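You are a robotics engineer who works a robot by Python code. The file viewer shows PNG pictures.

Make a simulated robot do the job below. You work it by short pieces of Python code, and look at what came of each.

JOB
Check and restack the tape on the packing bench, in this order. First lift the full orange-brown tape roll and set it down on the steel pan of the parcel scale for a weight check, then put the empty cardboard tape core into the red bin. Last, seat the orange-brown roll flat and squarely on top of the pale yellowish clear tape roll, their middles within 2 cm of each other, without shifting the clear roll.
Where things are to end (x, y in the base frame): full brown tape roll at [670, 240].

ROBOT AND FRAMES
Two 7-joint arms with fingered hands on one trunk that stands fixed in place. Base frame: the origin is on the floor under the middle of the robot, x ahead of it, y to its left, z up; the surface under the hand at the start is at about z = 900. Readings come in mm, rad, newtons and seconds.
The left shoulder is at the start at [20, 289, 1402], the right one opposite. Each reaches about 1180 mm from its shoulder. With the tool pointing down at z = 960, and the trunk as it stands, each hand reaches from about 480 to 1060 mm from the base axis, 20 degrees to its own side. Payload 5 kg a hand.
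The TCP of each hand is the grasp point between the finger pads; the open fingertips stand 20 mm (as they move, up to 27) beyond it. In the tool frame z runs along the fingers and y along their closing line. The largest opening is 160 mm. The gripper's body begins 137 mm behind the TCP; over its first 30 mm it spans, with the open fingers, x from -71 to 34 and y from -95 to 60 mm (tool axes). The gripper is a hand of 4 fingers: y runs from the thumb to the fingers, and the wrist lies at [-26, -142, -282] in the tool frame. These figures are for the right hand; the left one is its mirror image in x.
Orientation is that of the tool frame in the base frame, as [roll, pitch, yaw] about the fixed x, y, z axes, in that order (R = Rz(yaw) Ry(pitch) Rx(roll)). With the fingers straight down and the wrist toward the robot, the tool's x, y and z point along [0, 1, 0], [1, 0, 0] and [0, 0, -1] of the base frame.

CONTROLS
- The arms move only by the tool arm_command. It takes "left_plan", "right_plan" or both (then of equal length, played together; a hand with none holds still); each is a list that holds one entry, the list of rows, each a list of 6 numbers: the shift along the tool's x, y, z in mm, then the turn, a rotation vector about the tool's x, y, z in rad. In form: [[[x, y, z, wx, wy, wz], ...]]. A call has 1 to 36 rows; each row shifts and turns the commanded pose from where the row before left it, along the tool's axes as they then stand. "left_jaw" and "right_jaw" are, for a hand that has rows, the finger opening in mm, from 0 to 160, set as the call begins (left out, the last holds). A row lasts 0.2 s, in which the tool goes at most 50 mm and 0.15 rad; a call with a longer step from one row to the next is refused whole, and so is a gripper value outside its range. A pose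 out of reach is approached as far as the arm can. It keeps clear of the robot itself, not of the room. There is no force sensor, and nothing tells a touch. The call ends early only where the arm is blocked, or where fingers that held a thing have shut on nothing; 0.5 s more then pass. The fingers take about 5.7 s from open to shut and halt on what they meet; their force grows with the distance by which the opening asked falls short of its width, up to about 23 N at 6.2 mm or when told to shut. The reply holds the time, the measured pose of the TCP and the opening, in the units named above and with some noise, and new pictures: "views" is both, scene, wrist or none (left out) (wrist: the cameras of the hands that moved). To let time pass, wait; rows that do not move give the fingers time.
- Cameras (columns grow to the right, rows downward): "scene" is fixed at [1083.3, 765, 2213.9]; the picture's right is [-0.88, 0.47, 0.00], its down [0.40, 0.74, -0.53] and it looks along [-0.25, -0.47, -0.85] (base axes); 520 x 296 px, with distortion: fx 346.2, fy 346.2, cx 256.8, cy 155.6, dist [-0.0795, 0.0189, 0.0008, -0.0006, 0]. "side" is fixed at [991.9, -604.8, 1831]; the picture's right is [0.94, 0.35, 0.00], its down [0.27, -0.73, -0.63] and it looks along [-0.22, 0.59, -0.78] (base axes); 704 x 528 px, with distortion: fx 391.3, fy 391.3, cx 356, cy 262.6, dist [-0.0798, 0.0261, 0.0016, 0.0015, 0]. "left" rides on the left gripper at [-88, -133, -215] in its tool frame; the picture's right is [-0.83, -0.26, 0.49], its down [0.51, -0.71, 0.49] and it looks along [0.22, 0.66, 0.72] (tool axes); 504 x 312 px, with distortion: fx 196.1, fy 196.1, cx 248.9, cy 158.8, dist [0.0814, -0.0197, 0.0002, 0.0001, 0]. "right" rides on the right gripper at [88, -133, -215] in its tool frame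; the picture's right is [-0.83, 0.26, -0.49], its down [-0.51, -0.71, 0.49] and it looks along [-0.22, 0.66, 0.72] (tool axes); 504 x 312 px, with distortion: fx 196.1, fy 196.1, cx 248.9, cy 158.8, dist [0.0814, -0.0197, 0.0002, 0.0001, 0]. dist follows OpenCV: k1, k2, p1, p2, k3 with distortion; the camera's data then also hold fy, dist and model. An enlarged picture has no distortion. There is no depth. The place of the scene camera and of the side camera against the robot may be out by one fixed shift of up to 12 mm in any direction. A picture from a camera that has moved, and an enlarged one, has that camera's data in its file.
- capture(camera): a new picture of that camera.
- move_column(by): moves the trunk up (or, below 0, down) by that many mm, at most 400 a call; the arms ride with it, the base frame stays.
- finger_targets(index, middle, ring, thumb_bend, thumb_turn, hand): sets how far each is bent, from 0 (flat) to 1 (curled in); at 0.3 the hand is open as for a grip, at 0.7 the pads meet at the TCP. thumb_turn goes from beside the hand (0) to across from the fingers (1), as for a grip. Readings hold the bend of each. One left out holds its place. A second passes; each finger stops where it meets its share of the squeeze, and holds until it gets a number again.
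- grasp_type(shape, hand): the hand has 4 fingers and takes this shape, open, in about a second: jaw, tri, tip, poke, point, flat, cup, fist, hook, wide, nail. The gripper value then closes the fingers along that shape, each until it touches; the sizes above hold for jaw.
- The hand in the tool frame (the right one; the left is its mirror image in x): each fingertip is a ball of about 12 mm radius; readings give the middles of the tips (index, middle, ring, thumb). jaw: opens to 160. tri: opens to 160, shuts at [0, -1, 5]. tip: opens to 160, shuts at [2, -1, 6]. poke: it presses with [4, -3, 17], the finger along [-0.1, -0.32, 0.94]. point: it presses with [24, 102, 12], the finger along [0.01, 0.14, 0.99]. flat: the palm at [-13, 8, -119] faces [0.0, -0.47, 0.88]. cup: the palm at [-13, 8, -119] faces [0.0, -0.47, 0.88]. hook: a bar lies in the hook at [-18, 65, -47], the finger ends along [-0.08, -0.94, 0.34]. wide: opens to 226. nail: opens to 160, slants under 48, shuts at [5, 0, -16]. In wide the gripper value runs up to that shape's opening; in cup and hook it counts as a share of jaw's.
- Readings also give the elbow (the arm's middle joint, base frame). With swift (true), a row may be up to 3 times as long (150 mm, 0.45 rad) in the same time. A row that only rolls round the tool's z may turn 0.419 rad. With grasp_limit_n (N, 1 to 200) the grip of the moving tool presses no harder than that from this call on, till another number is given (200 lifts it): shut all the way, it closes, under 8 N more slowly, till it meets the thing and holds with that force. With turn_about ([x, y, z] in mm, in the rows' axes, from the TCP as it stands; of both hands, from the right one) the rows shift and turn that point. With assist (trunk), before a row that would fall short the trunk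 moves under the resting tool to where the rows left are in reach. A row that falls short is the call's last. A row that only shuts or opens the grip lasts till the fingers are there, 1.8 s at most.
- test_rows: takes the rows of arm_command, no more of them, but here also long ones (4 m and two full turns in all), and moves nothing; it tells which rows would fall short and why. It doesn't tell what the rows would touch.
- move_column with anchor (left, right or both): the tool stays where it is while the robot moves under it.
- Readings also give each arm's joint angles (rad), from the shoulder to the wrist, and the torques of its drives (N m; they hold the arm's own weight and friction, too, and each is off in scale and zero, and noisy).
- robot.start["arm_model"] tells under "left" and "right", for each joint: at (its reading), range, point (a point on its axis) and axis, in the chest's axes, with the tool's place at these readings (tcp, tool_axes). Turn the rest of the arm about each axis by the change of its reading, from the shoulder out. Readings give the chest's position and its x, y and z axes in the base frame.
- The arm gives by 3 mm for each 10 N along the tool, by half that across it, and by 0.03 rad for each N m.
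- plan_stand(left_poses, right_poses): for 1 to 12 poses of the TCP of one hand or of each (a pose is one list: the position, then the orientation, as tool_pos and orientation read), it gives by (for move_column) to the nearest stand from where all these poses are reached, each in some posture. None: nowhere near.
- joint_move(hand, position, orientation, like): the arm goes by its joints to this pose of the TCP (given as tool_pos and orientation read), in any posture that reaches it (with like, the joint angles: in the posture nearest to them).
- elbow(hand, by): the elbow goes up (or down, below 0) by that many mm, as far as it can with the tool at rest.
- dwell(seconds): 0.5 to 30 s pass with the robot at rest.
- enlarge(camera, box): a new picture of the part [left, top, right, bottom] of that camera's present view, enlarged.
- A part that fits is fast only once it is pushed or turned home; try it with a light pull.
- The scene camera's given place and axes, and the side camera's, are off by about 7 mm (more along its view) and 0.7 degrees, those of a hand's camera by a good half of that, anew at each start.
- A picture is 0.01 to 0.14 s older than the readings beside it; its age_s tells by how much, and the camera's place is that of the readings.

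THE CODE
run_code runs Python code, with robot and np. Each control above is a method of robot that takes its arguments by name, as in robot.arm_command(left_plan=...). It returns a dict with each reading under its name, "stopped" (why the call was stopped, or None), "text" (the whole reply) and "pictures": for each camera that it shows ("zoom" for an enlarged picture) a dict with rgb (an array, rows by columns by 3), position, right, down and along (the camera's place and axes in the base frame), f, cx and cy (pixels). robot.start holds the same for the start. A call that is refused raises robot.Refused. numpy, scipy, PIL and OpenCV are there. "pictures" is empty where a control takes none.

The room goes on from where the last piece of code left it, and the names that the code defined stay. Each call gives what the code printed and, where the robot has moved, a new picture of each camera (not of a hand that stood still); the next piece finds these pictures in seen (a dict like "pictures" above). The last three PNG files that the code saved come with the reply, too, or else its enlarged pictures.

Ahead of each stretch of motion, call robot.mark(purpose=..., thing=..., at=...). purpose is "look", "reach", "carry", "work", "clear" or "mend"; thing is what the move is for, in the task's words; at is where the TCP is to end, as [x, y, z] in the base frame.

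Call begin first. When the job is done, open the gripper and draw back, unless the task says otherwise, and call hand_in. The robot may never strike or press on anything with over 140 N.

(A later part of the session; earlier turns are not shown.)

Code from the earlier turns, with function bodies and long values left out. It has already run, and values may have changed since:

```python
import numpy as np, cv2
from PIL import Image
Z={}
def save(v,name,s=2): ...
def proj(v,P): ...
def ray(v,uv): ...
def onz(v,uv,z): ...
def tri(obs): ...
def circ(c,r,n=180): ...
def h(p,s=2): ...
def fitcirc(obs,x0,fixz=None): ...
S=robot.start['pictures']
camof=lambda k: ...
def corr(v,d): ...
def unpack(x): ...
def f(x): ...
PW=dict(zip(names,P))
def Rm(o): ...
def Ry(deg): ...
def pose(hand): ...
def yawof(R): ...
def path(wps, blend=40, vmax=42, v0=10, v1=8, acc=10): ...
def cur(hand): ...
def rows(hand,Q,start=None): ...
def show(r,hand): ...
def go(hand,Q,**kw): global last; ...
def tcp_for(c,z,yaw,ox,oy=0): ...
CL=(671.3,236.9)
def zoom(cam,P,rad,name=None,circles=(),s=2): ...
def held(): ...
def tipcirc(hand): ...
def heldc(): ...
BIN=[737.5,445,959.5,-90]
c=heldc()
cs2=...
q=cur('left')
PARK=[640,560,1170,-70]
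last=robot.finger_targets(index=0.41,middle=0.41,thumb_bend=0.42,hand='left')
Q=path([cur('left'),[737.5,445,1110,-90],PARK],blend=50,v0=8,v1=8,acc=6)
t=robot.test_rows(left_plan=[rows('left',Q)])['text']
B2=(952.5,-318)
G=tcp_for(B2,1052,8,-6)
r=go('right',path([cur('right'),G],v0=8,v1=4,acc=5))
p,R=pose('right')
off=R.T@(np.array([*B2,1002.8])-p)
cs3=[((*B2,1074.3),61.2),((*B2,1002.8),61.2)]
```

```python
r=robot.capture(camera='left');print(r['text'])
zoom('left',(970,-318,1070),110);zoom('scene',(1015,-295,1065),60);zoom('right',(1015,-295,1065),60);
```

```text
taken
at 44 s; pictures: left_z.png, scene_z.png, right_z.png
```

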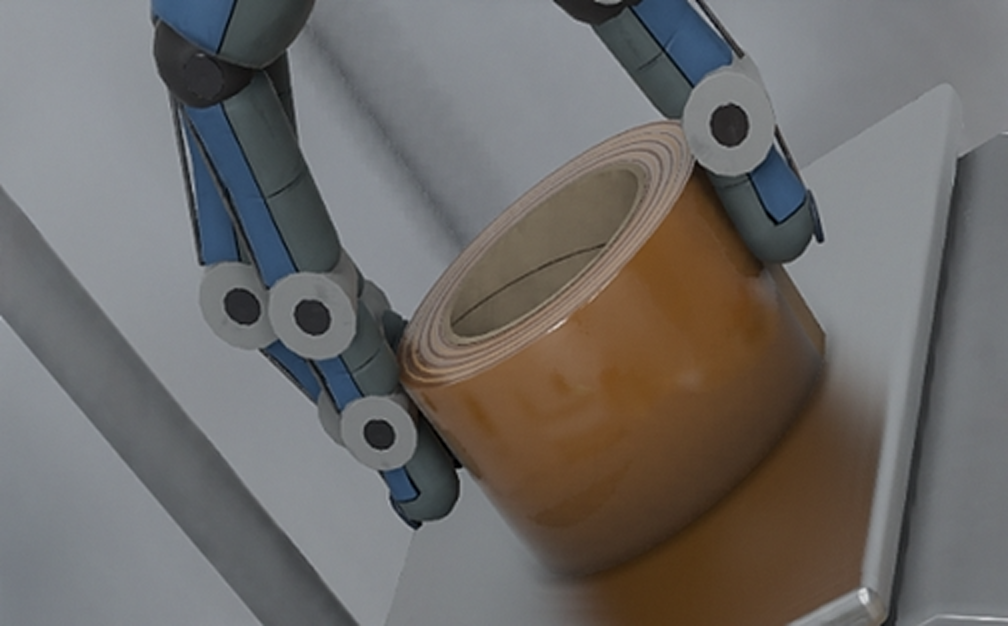

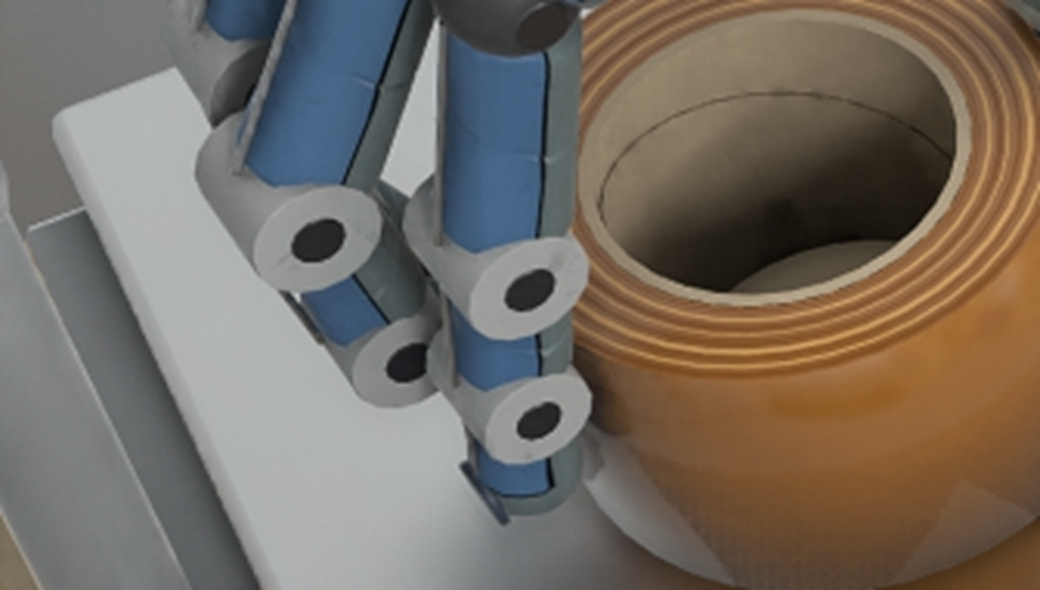

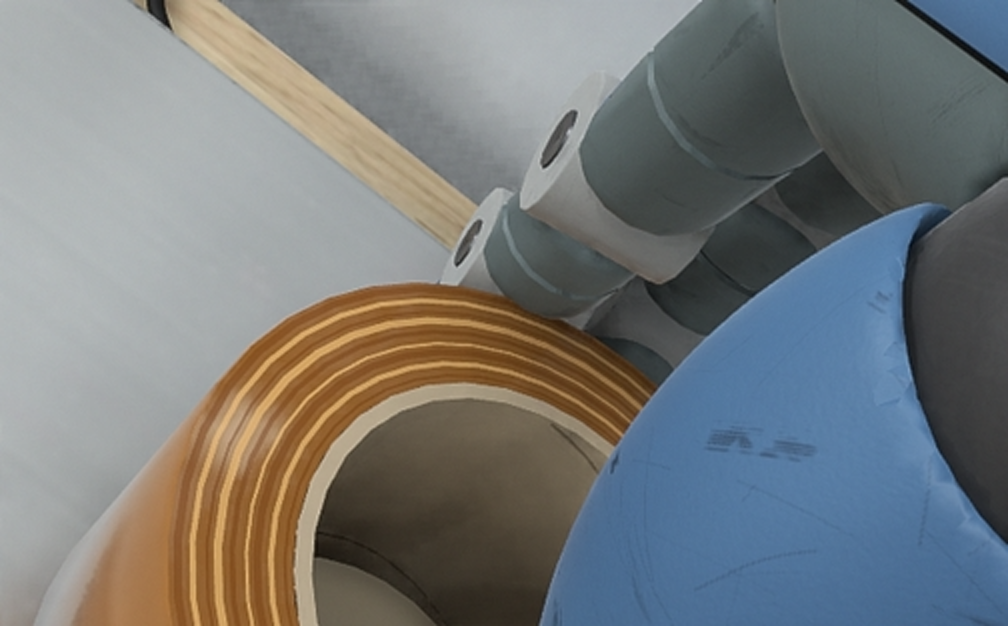

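```python
TG=(671,238)
GF=tcp_for(TG,1024.5,35,-4.7,1.3)
robot.mark(purpose='carry',thing='full orange-brown tape roll onto the clear tape roll',at=[float(a) for a in GF[:3]])
q=cur('right');q[2]=1082
go('right',path([cur('right'),q],v0=3,v1=10,acc=3))
def held():
    p,R=pose('right');return p+R@np.array([-4.7,1.3,52.7])
c=held();print('bottom',c)
cs3=[((c[0],c[1],c[2]+71.5),61.2),(c,61.2)]
for cam in('left','side','right'):zoom(cam,c+[0,0,40],115,circles=cs3)
```

```text
stopped None t 44.9
  tool_pos [951.3, -312.3, 1083.5]
  orientation [-3.139, 0.003, 1.712]
  finger_gap 127.4
  bend [0.35, 0.41, 0.4, 0.4, 0.99]
  fingertips [[10.0, 78.0, 9.6], [-19.9, 70.2, 6.0], [-48.9, 74.2, -0.1], [-0.5, -70.8, 6.5]]
  joint angles [1.878, 0.45, 0.773, 1.018, -1.171, -0.572, 0.337]
  joint torques [48.96, -0.64, 18.13, -16.59, -0.18, 4.56, 0.16]
  elbow [422.4, -462.5, 1503.9]
  cmd [ 953.2 -310.6 1082.     8. ]
bottom [ 953.1 -316.9 1030.8]
at 45 s; pictures: scene, right, side, left_z.png, side_z.png, right_z.png
```

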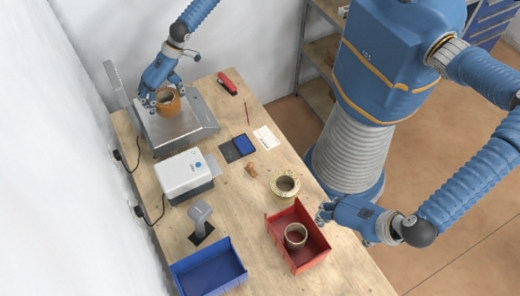

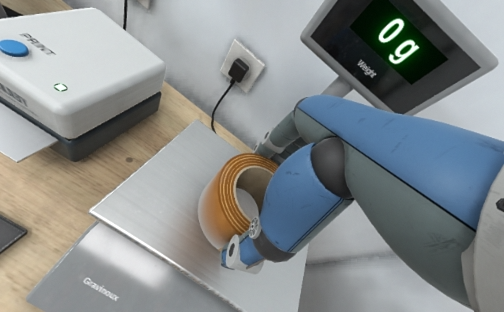

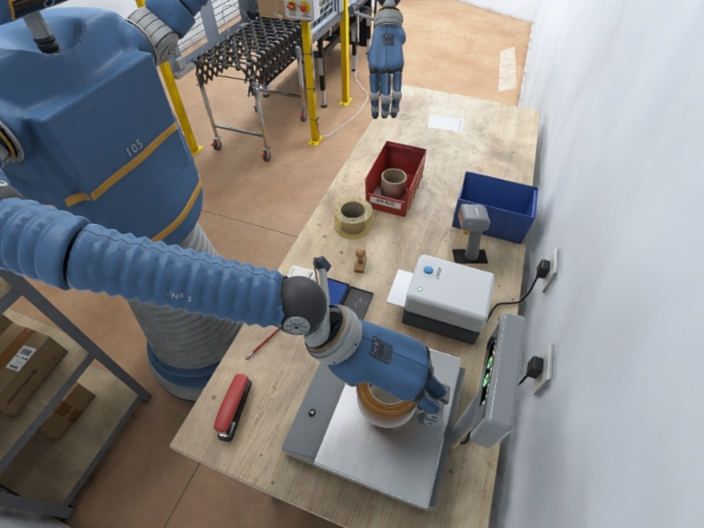

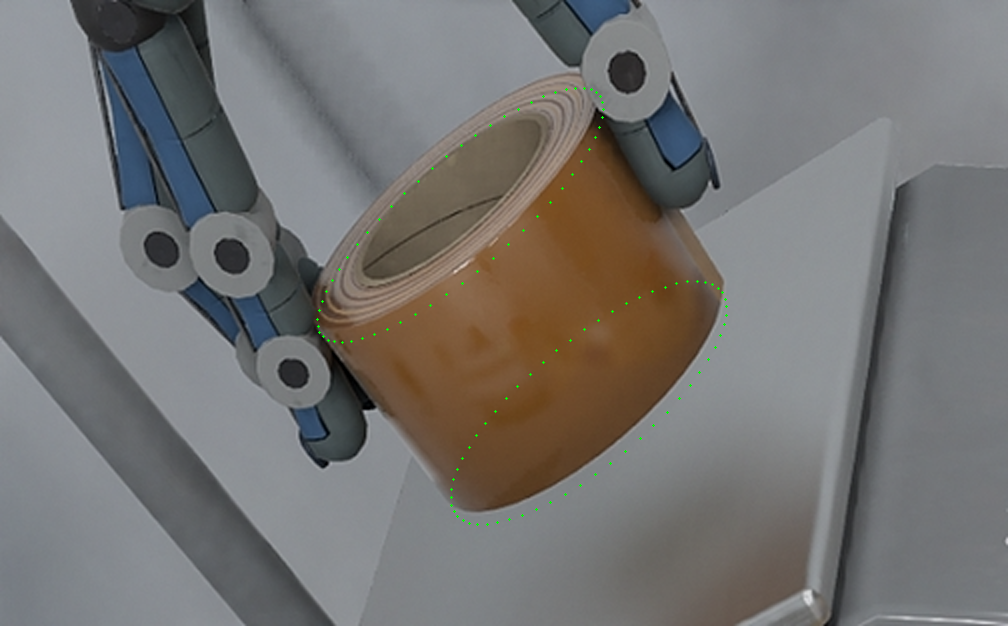

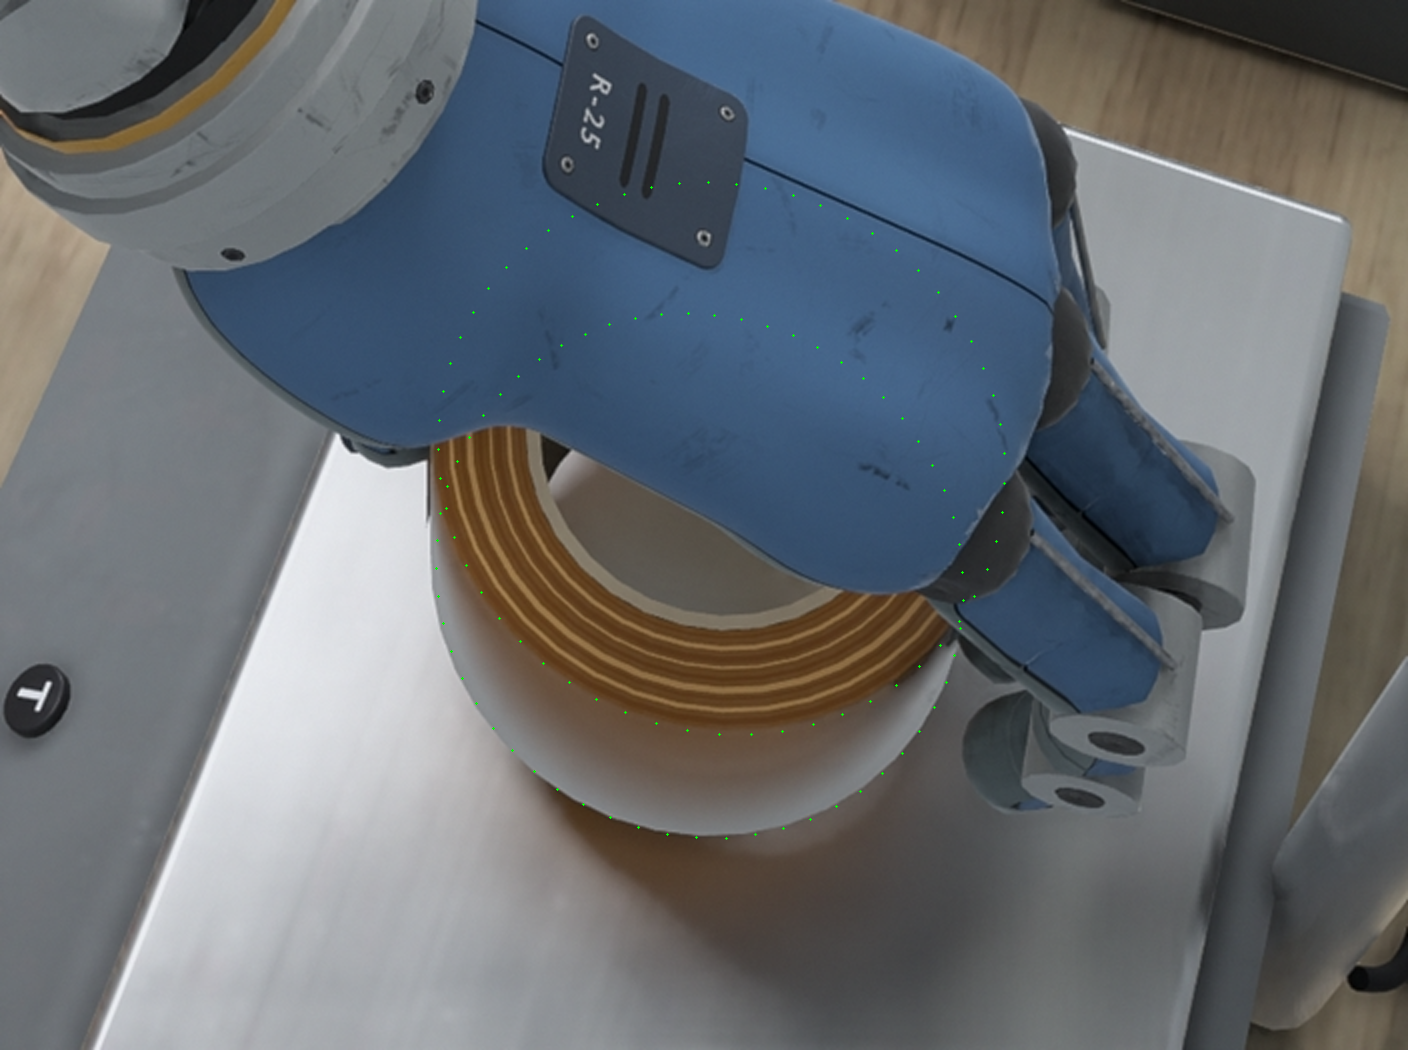

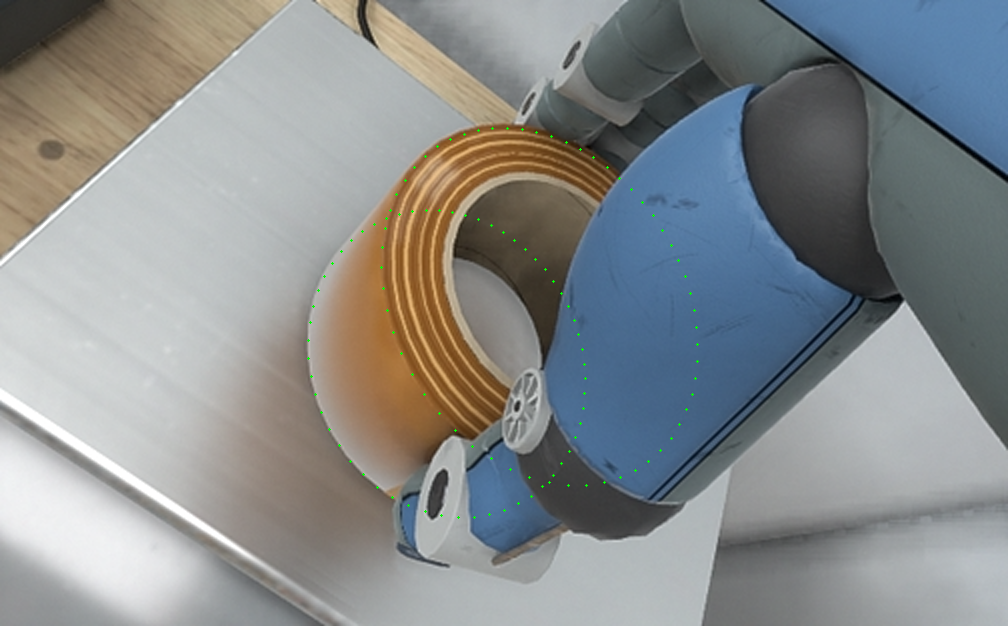

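```python
A=list(GF);A[2]=1110;Bq=list(GF);Bq[2]=1039
Q=path([cur('right'),[920,-250,1140,11],A,Bq],blend=[50,45],vmax=36,v0=9,v1=4,acc=3.5)
t=robot.test_rows(right_plan=[rows('right',list(Q)+[GF])])['text'];print(len(Q),t)
assert t.startswith('every row')
go('right',Q)
c=held();print('bottom',c)
cs3=[((c[0],c[1],c[2]+71.5),61.2),(c,61.2),((*CL,972),61.1)]
for cam in('left','side','right'):Z['f_'+cam]=zoom(cam,c+[0,0,10],115,circles=cs3)
```

```text
27 every row is in reach
right fingertips at the last pose, as now bent (base frame): [[723.0, 293.0, 1017.0], [734.0, 263.0, 1020.0], [754.0, 242.0, 1026.0], [607.0, 199.0, 1020.0]]
stopped None t 50.9
  tool_pos [664.9, 240.5, 1041.2]
  orientation [3.138, -0.001, 2.184]
  finger_gap 124.9
  bend [0.37, 0.41, 0.41, 0.41, 0.99]
  fingertips [[9.7, 75.6, 8.6], [-19.1, 71.6, 5.8], [-49.1, 71.0, 0.0], [-0.5, -70.3, 5.2]]
  joint angles [2.059, -0.22, 0.784, 1.485, -1.728, -0.447, 1.349]
  joint torques [38.5, 19.49, 14.99, -17.51, -1.47, 1.57, 0.24]
  elbow [413.8, -165.4, 1582.9]
  cmd [ 667.2  241.1 1039.    35. ]
bottom [668.8 237.6 988.5]
at 51 s; pictures: scene, right, side, left_z.png, side_z.png, right_z.png
```

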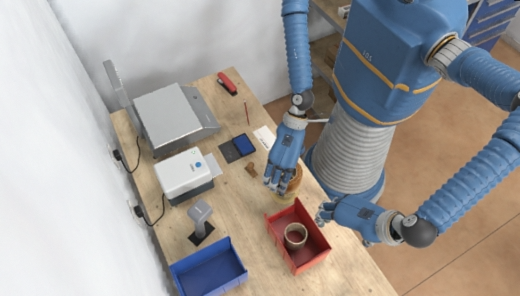

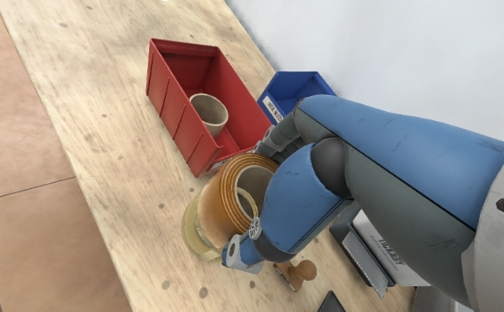

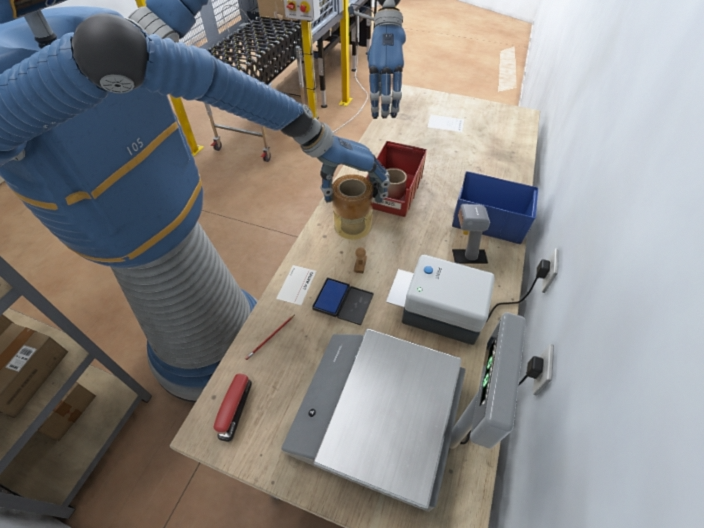

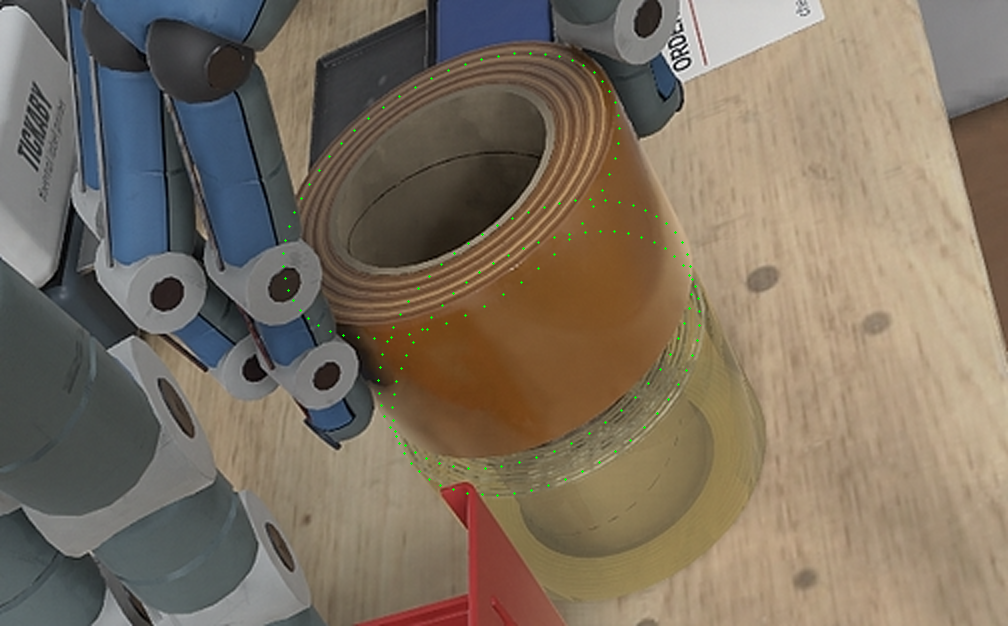

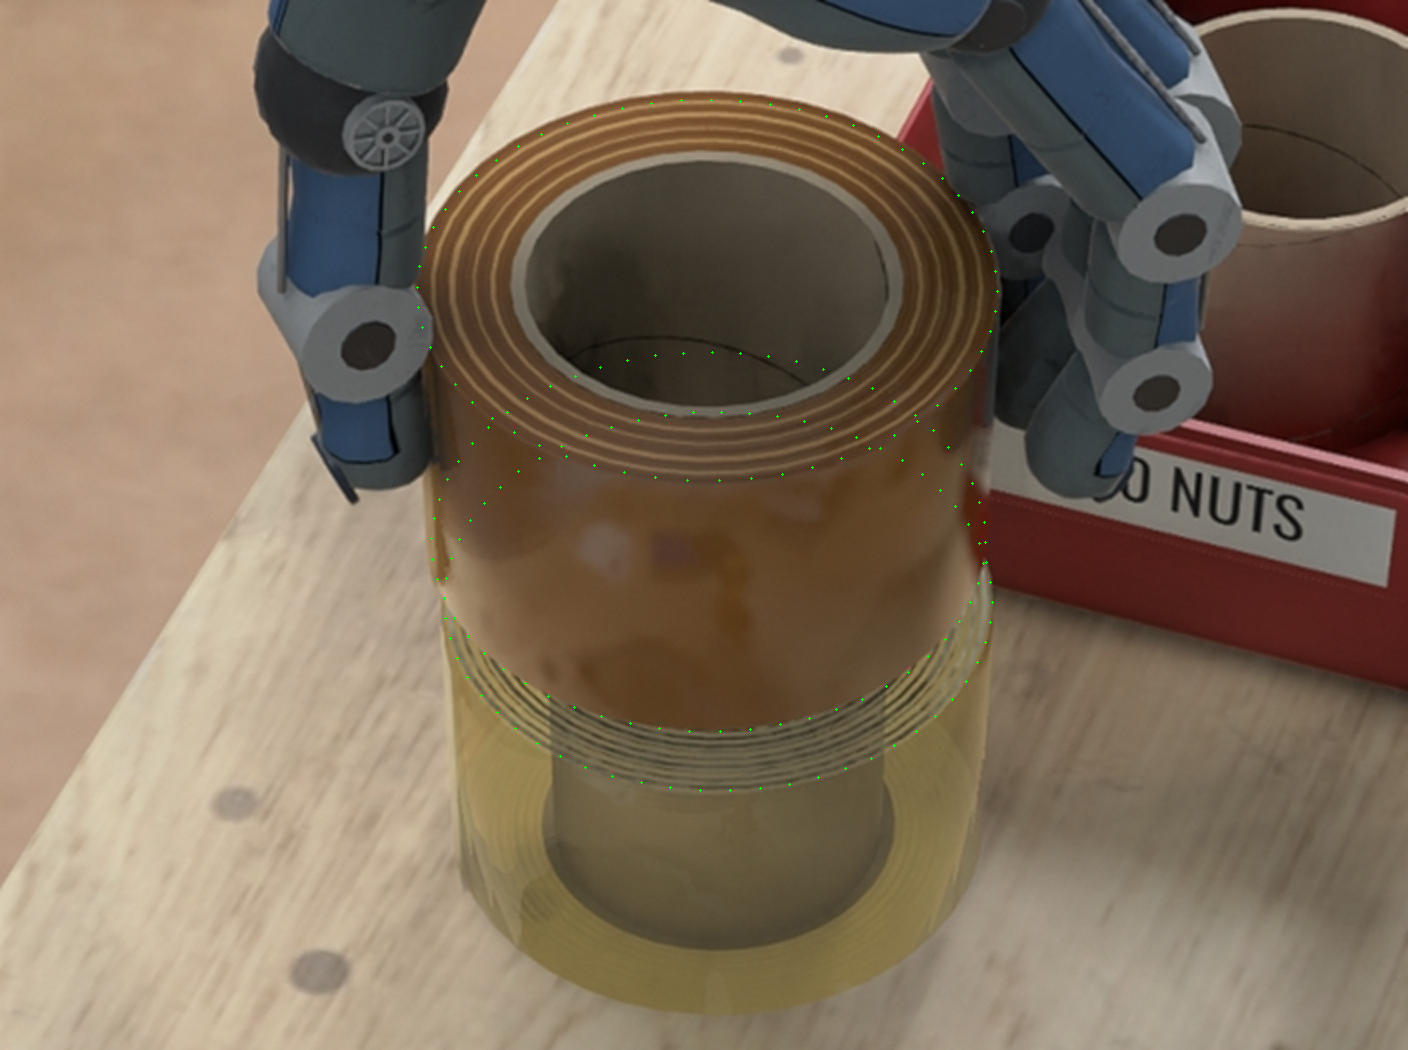

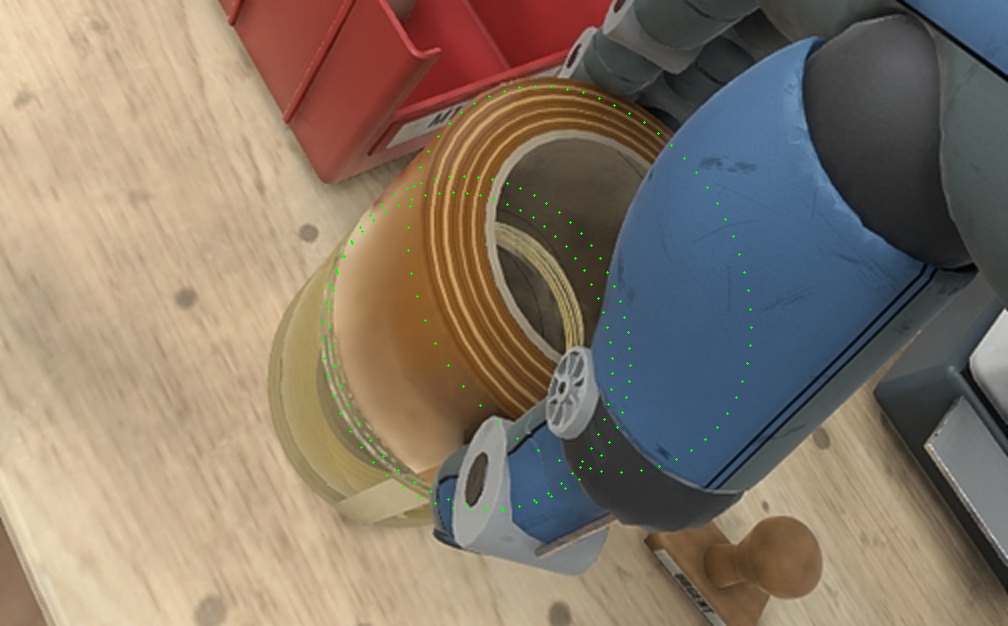

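```python
q=cur('right');q[0]+=1.2;q[2]=1022
go('right',path([cur('right'),q],v0=5,v1=1.5,acc=1.2))
c=held();print('bottom',c)
cs3=[((*CL,1043.5),61.2),((*CL,972),61.1),((*CL,900.5),61.1)]
for cam in('left','side','right'):Z['f_'+cam]=zoom(cam,(*CL,985),115,circles=cs3)
```

```text
stopped None t 52.2
  tool_pos [665.9, 242.3, 1023.5]
  orientation [3.14, -0.002, 2.184]
  finger_gap 124.9
  bend [0.37, 0.41, 0.41, 0.41, 0.99]
  fingertips [[9.7, 75.6, 8.6], [-19.1, 71.6, 5.8], [-49.1, 71.0, 0.0], [-0.5, -70.3, 5.2]]
  joint angles [2.033, -0.236, 0.764, 1.47, -1.765, -0.435, 1.384]
  joint torques [38.69, 18.78, 13.52, -17.46, -1.78, 1.47, 0.41]
  elbow [413.5, -161.2, 1570.8]
  cmd [ 668.4  241.1 1022.    35. ]
bottom [669.7 239.3 970.8]
at 52 s; pictures: scene, right, side, left_z.png, side_z.png, right_z.png
```

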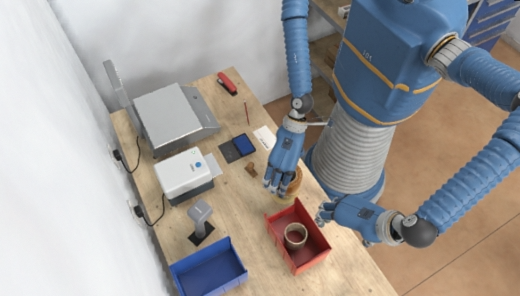

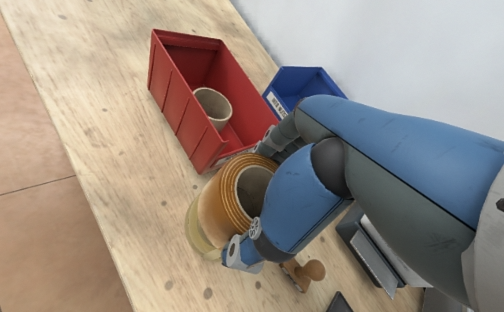

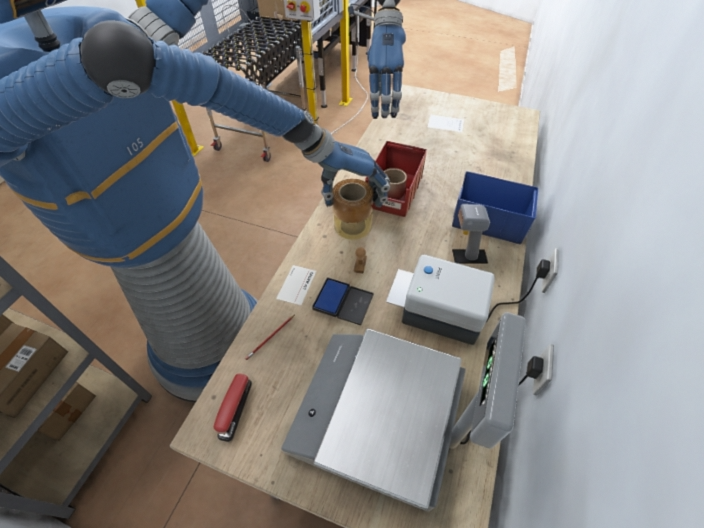

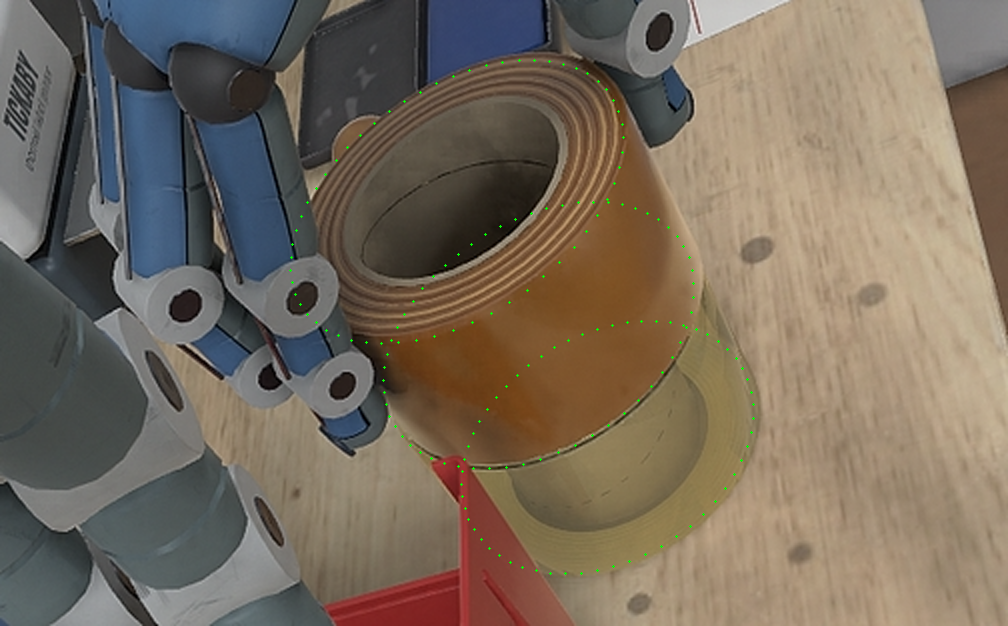

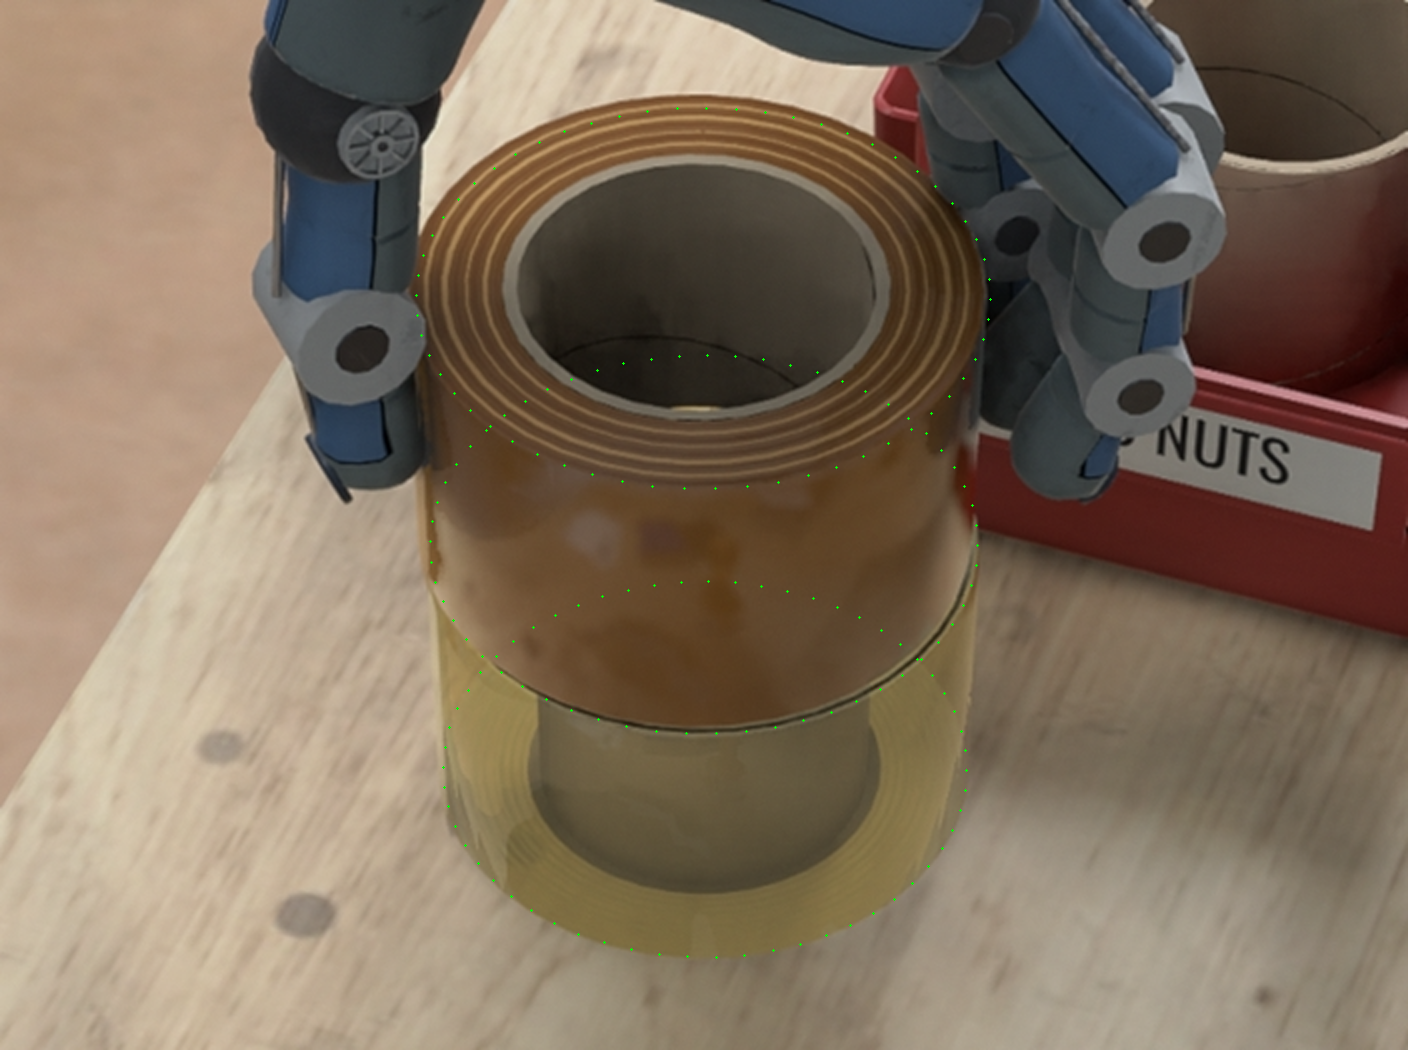

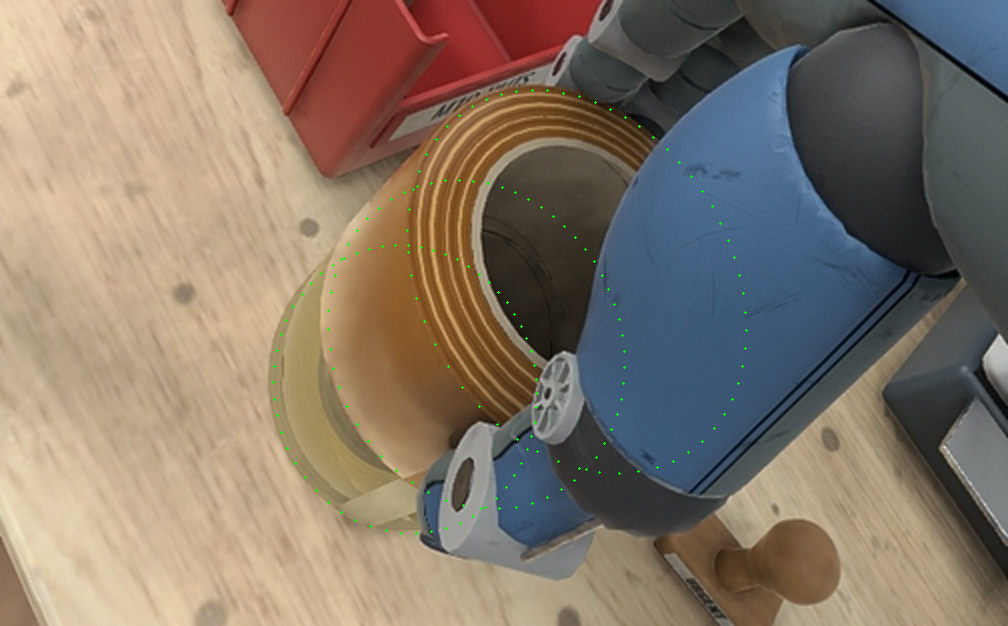

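```python
END=[620,40,1190,20]
robot.mark(purpose='clear',thing='full orange-brown tape roll on the clear tape roll',at=END[:3])
go('right',[cur('right')],right_jaw=160)
assert last['right_finger_gap']>150
u=cur('right');u[2]=1135
Q=path([cur('right'),u,END],blend=50,v0=7,v1=8,acc=6)
t=robot.test_rows(right_plan=[rows('right',Q)])['text'];print(len(Q),t)
assert t.startswith('every row')
go('right',Q)
for cam in('left','side','scene'):Z['e_'+cam]=zoom(cam,(*CL,985),125,circles=cs3)
```

```text
stopped None t 53.6
  tool_pos [666.0, 242.5, 1023.5]
  orientation [3.14, -0.002, 2.184]
  finger_gap 154.5
  bend [0.31, 0.3, 0.3, 0.26, 0.97]
  fingertips [[10.7, 91.9, 5.1], [-19.2, 91.2, 7.5], [-48.9, 92.6, 0.6], [0.1, -93.1, 3.2]]
  joint angles [2.033, -0.236, 0.764, 1.47, -1.765, -0.435, 1.386]
  joint torques [36.55, 17.19, 13.24, -16.33, -1.23, 1.1, 0.11]
  elbow [412.2, -161.9, 1571.5]
  cmd [ 668.4  241.1 1022.    35. ]
13 every row is in reach
right fingertips at the last pose, as now bent (base frame): [[700.0, 79.0, 1187.0], [711.0, 52.0, 1185.0], [722.0, 24.0, 1191.0], [531.0, 6.0, 1189.0]]
stopped None t 57.6
  tool_pos [619.4, 37.2, 1192.0]
  orientation [3.139, 0.003, 1.921]
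  finger_gap 154.1
  bend [0.3, 0.3, 0.3, 0.32, 0.97]
  fingertips [[10.7, 91.9, 5.1], [-19.2, 91.2, 7.5], [-48.9, 92.6, 0.6], [0.1, -93.1, 3.2]]
  joint angles [2.461, 0.136, 0.756, 1.981, -1.696, -0.555, 1.531]
  joint torques [31.92, 15.02, 12.37, -18.08, -1.94, 0.57, 0.21]
  elbow [321.4, -326.5, 1730.8]
  cmd [ 620.   40. 1190.   20.]
at 59 s; pictures: scene, right, side, left_z.png, side_z.png, scene_z.png
```

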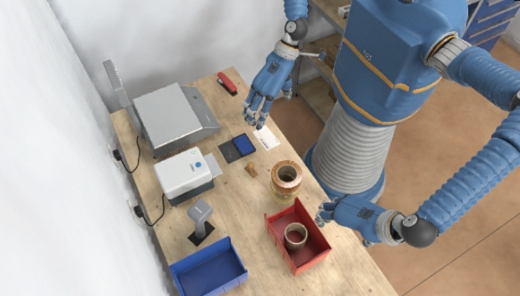

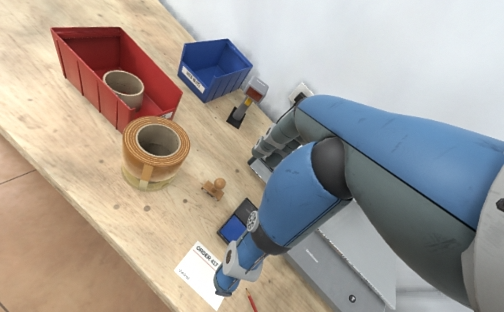

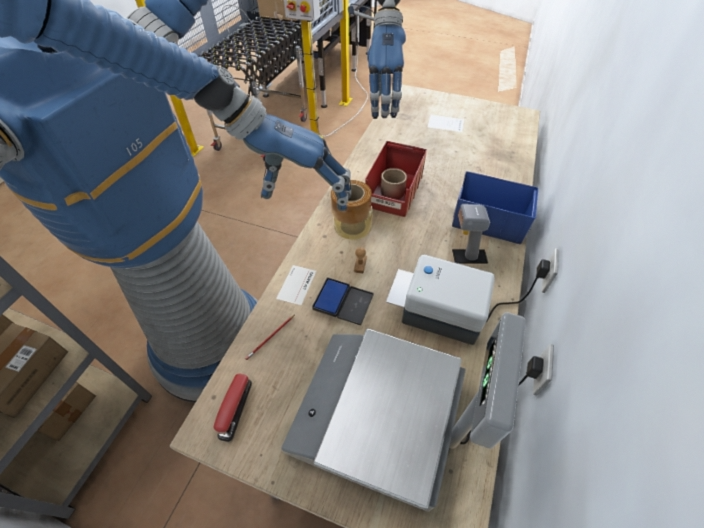

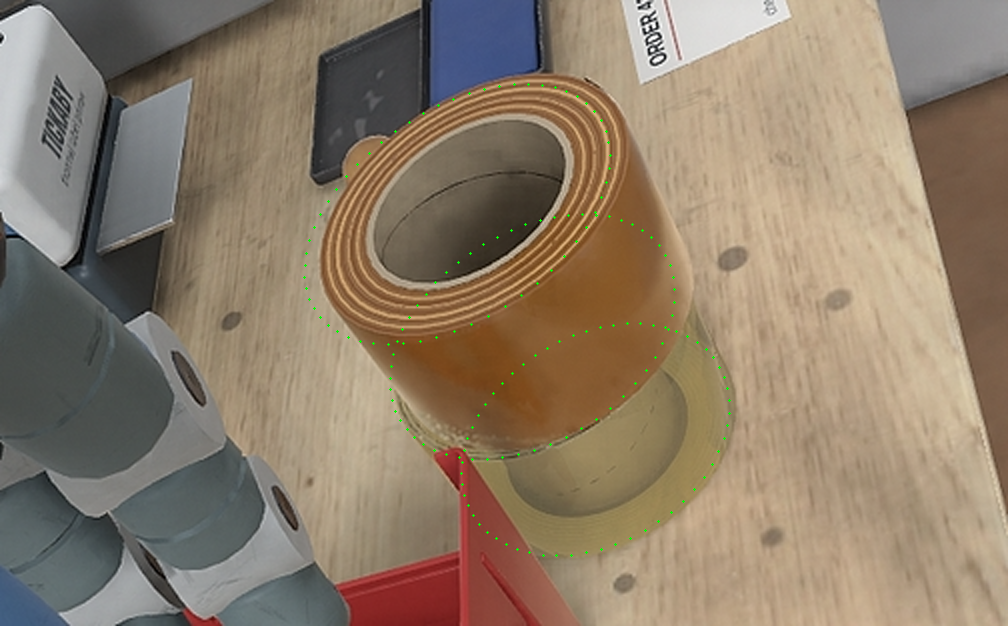

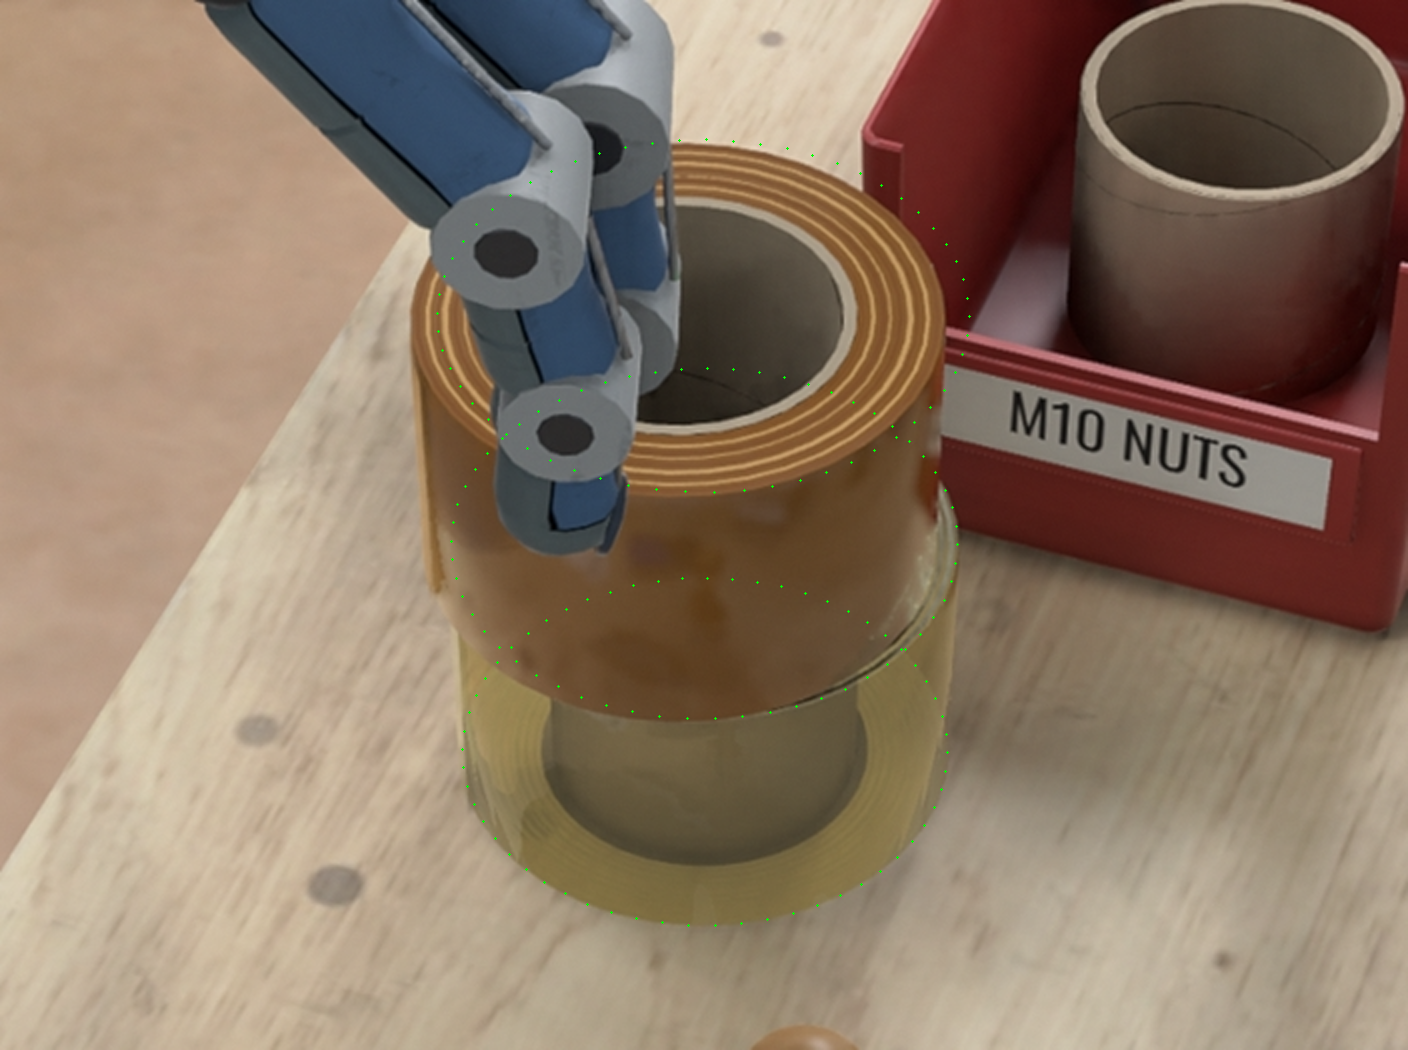

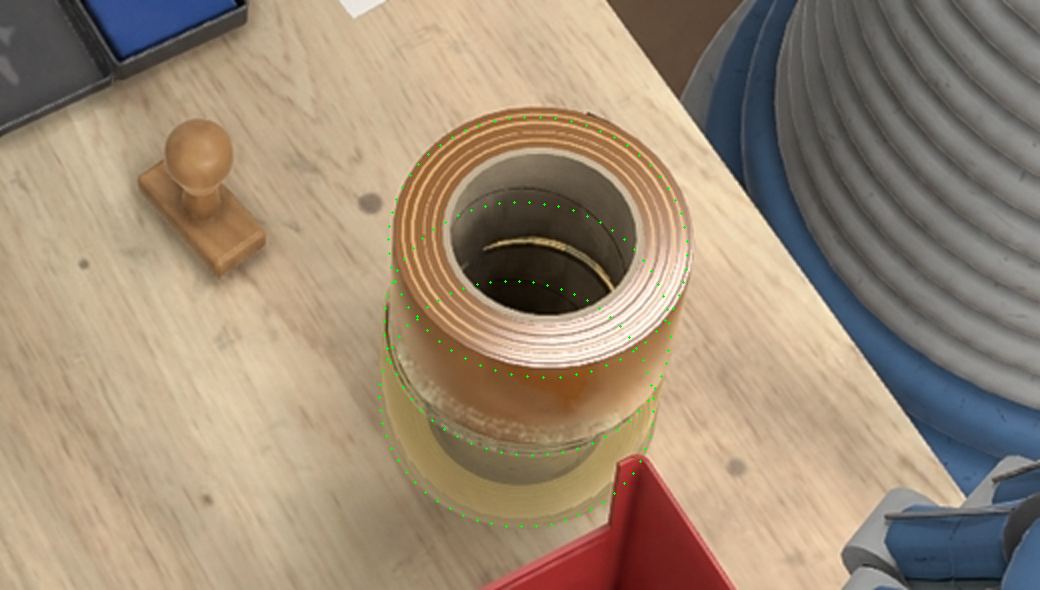

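```python
ob=[(Z['e_scene'],h([(392,235),(540,107),(693,240),(548,367)])),(Z['e_side'],h([(411,320),(690,143),(945,320),(680,497)]))]
x,e=fitcirc(ob,[668,235,1044,61]);print(x,e,'off clear',np.hypot(x[0]-CL[0],x[1]-CL[1]),'off target',np.hypot(x[0]-670,x[1]-240))
d=np.abs(seen['side']['rgb'].astype(int)-S['side']['rgb'].astype(int)).max(2)
Image.fromarray(np.clip(d*3,0,255).astype('uint8')).save('diff.png')
```

```text
[ 666.7  233.7 1043.3   61.5] 0.32 off clear 5.603570290448695 off target 7.111961754677808
at 59 s; pictures: diff.png
```

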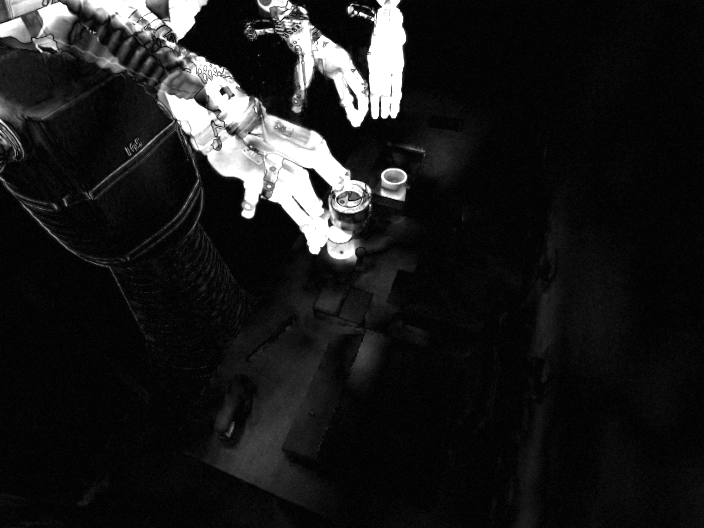

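Request:
hand_in()

```text
Handed in.
```

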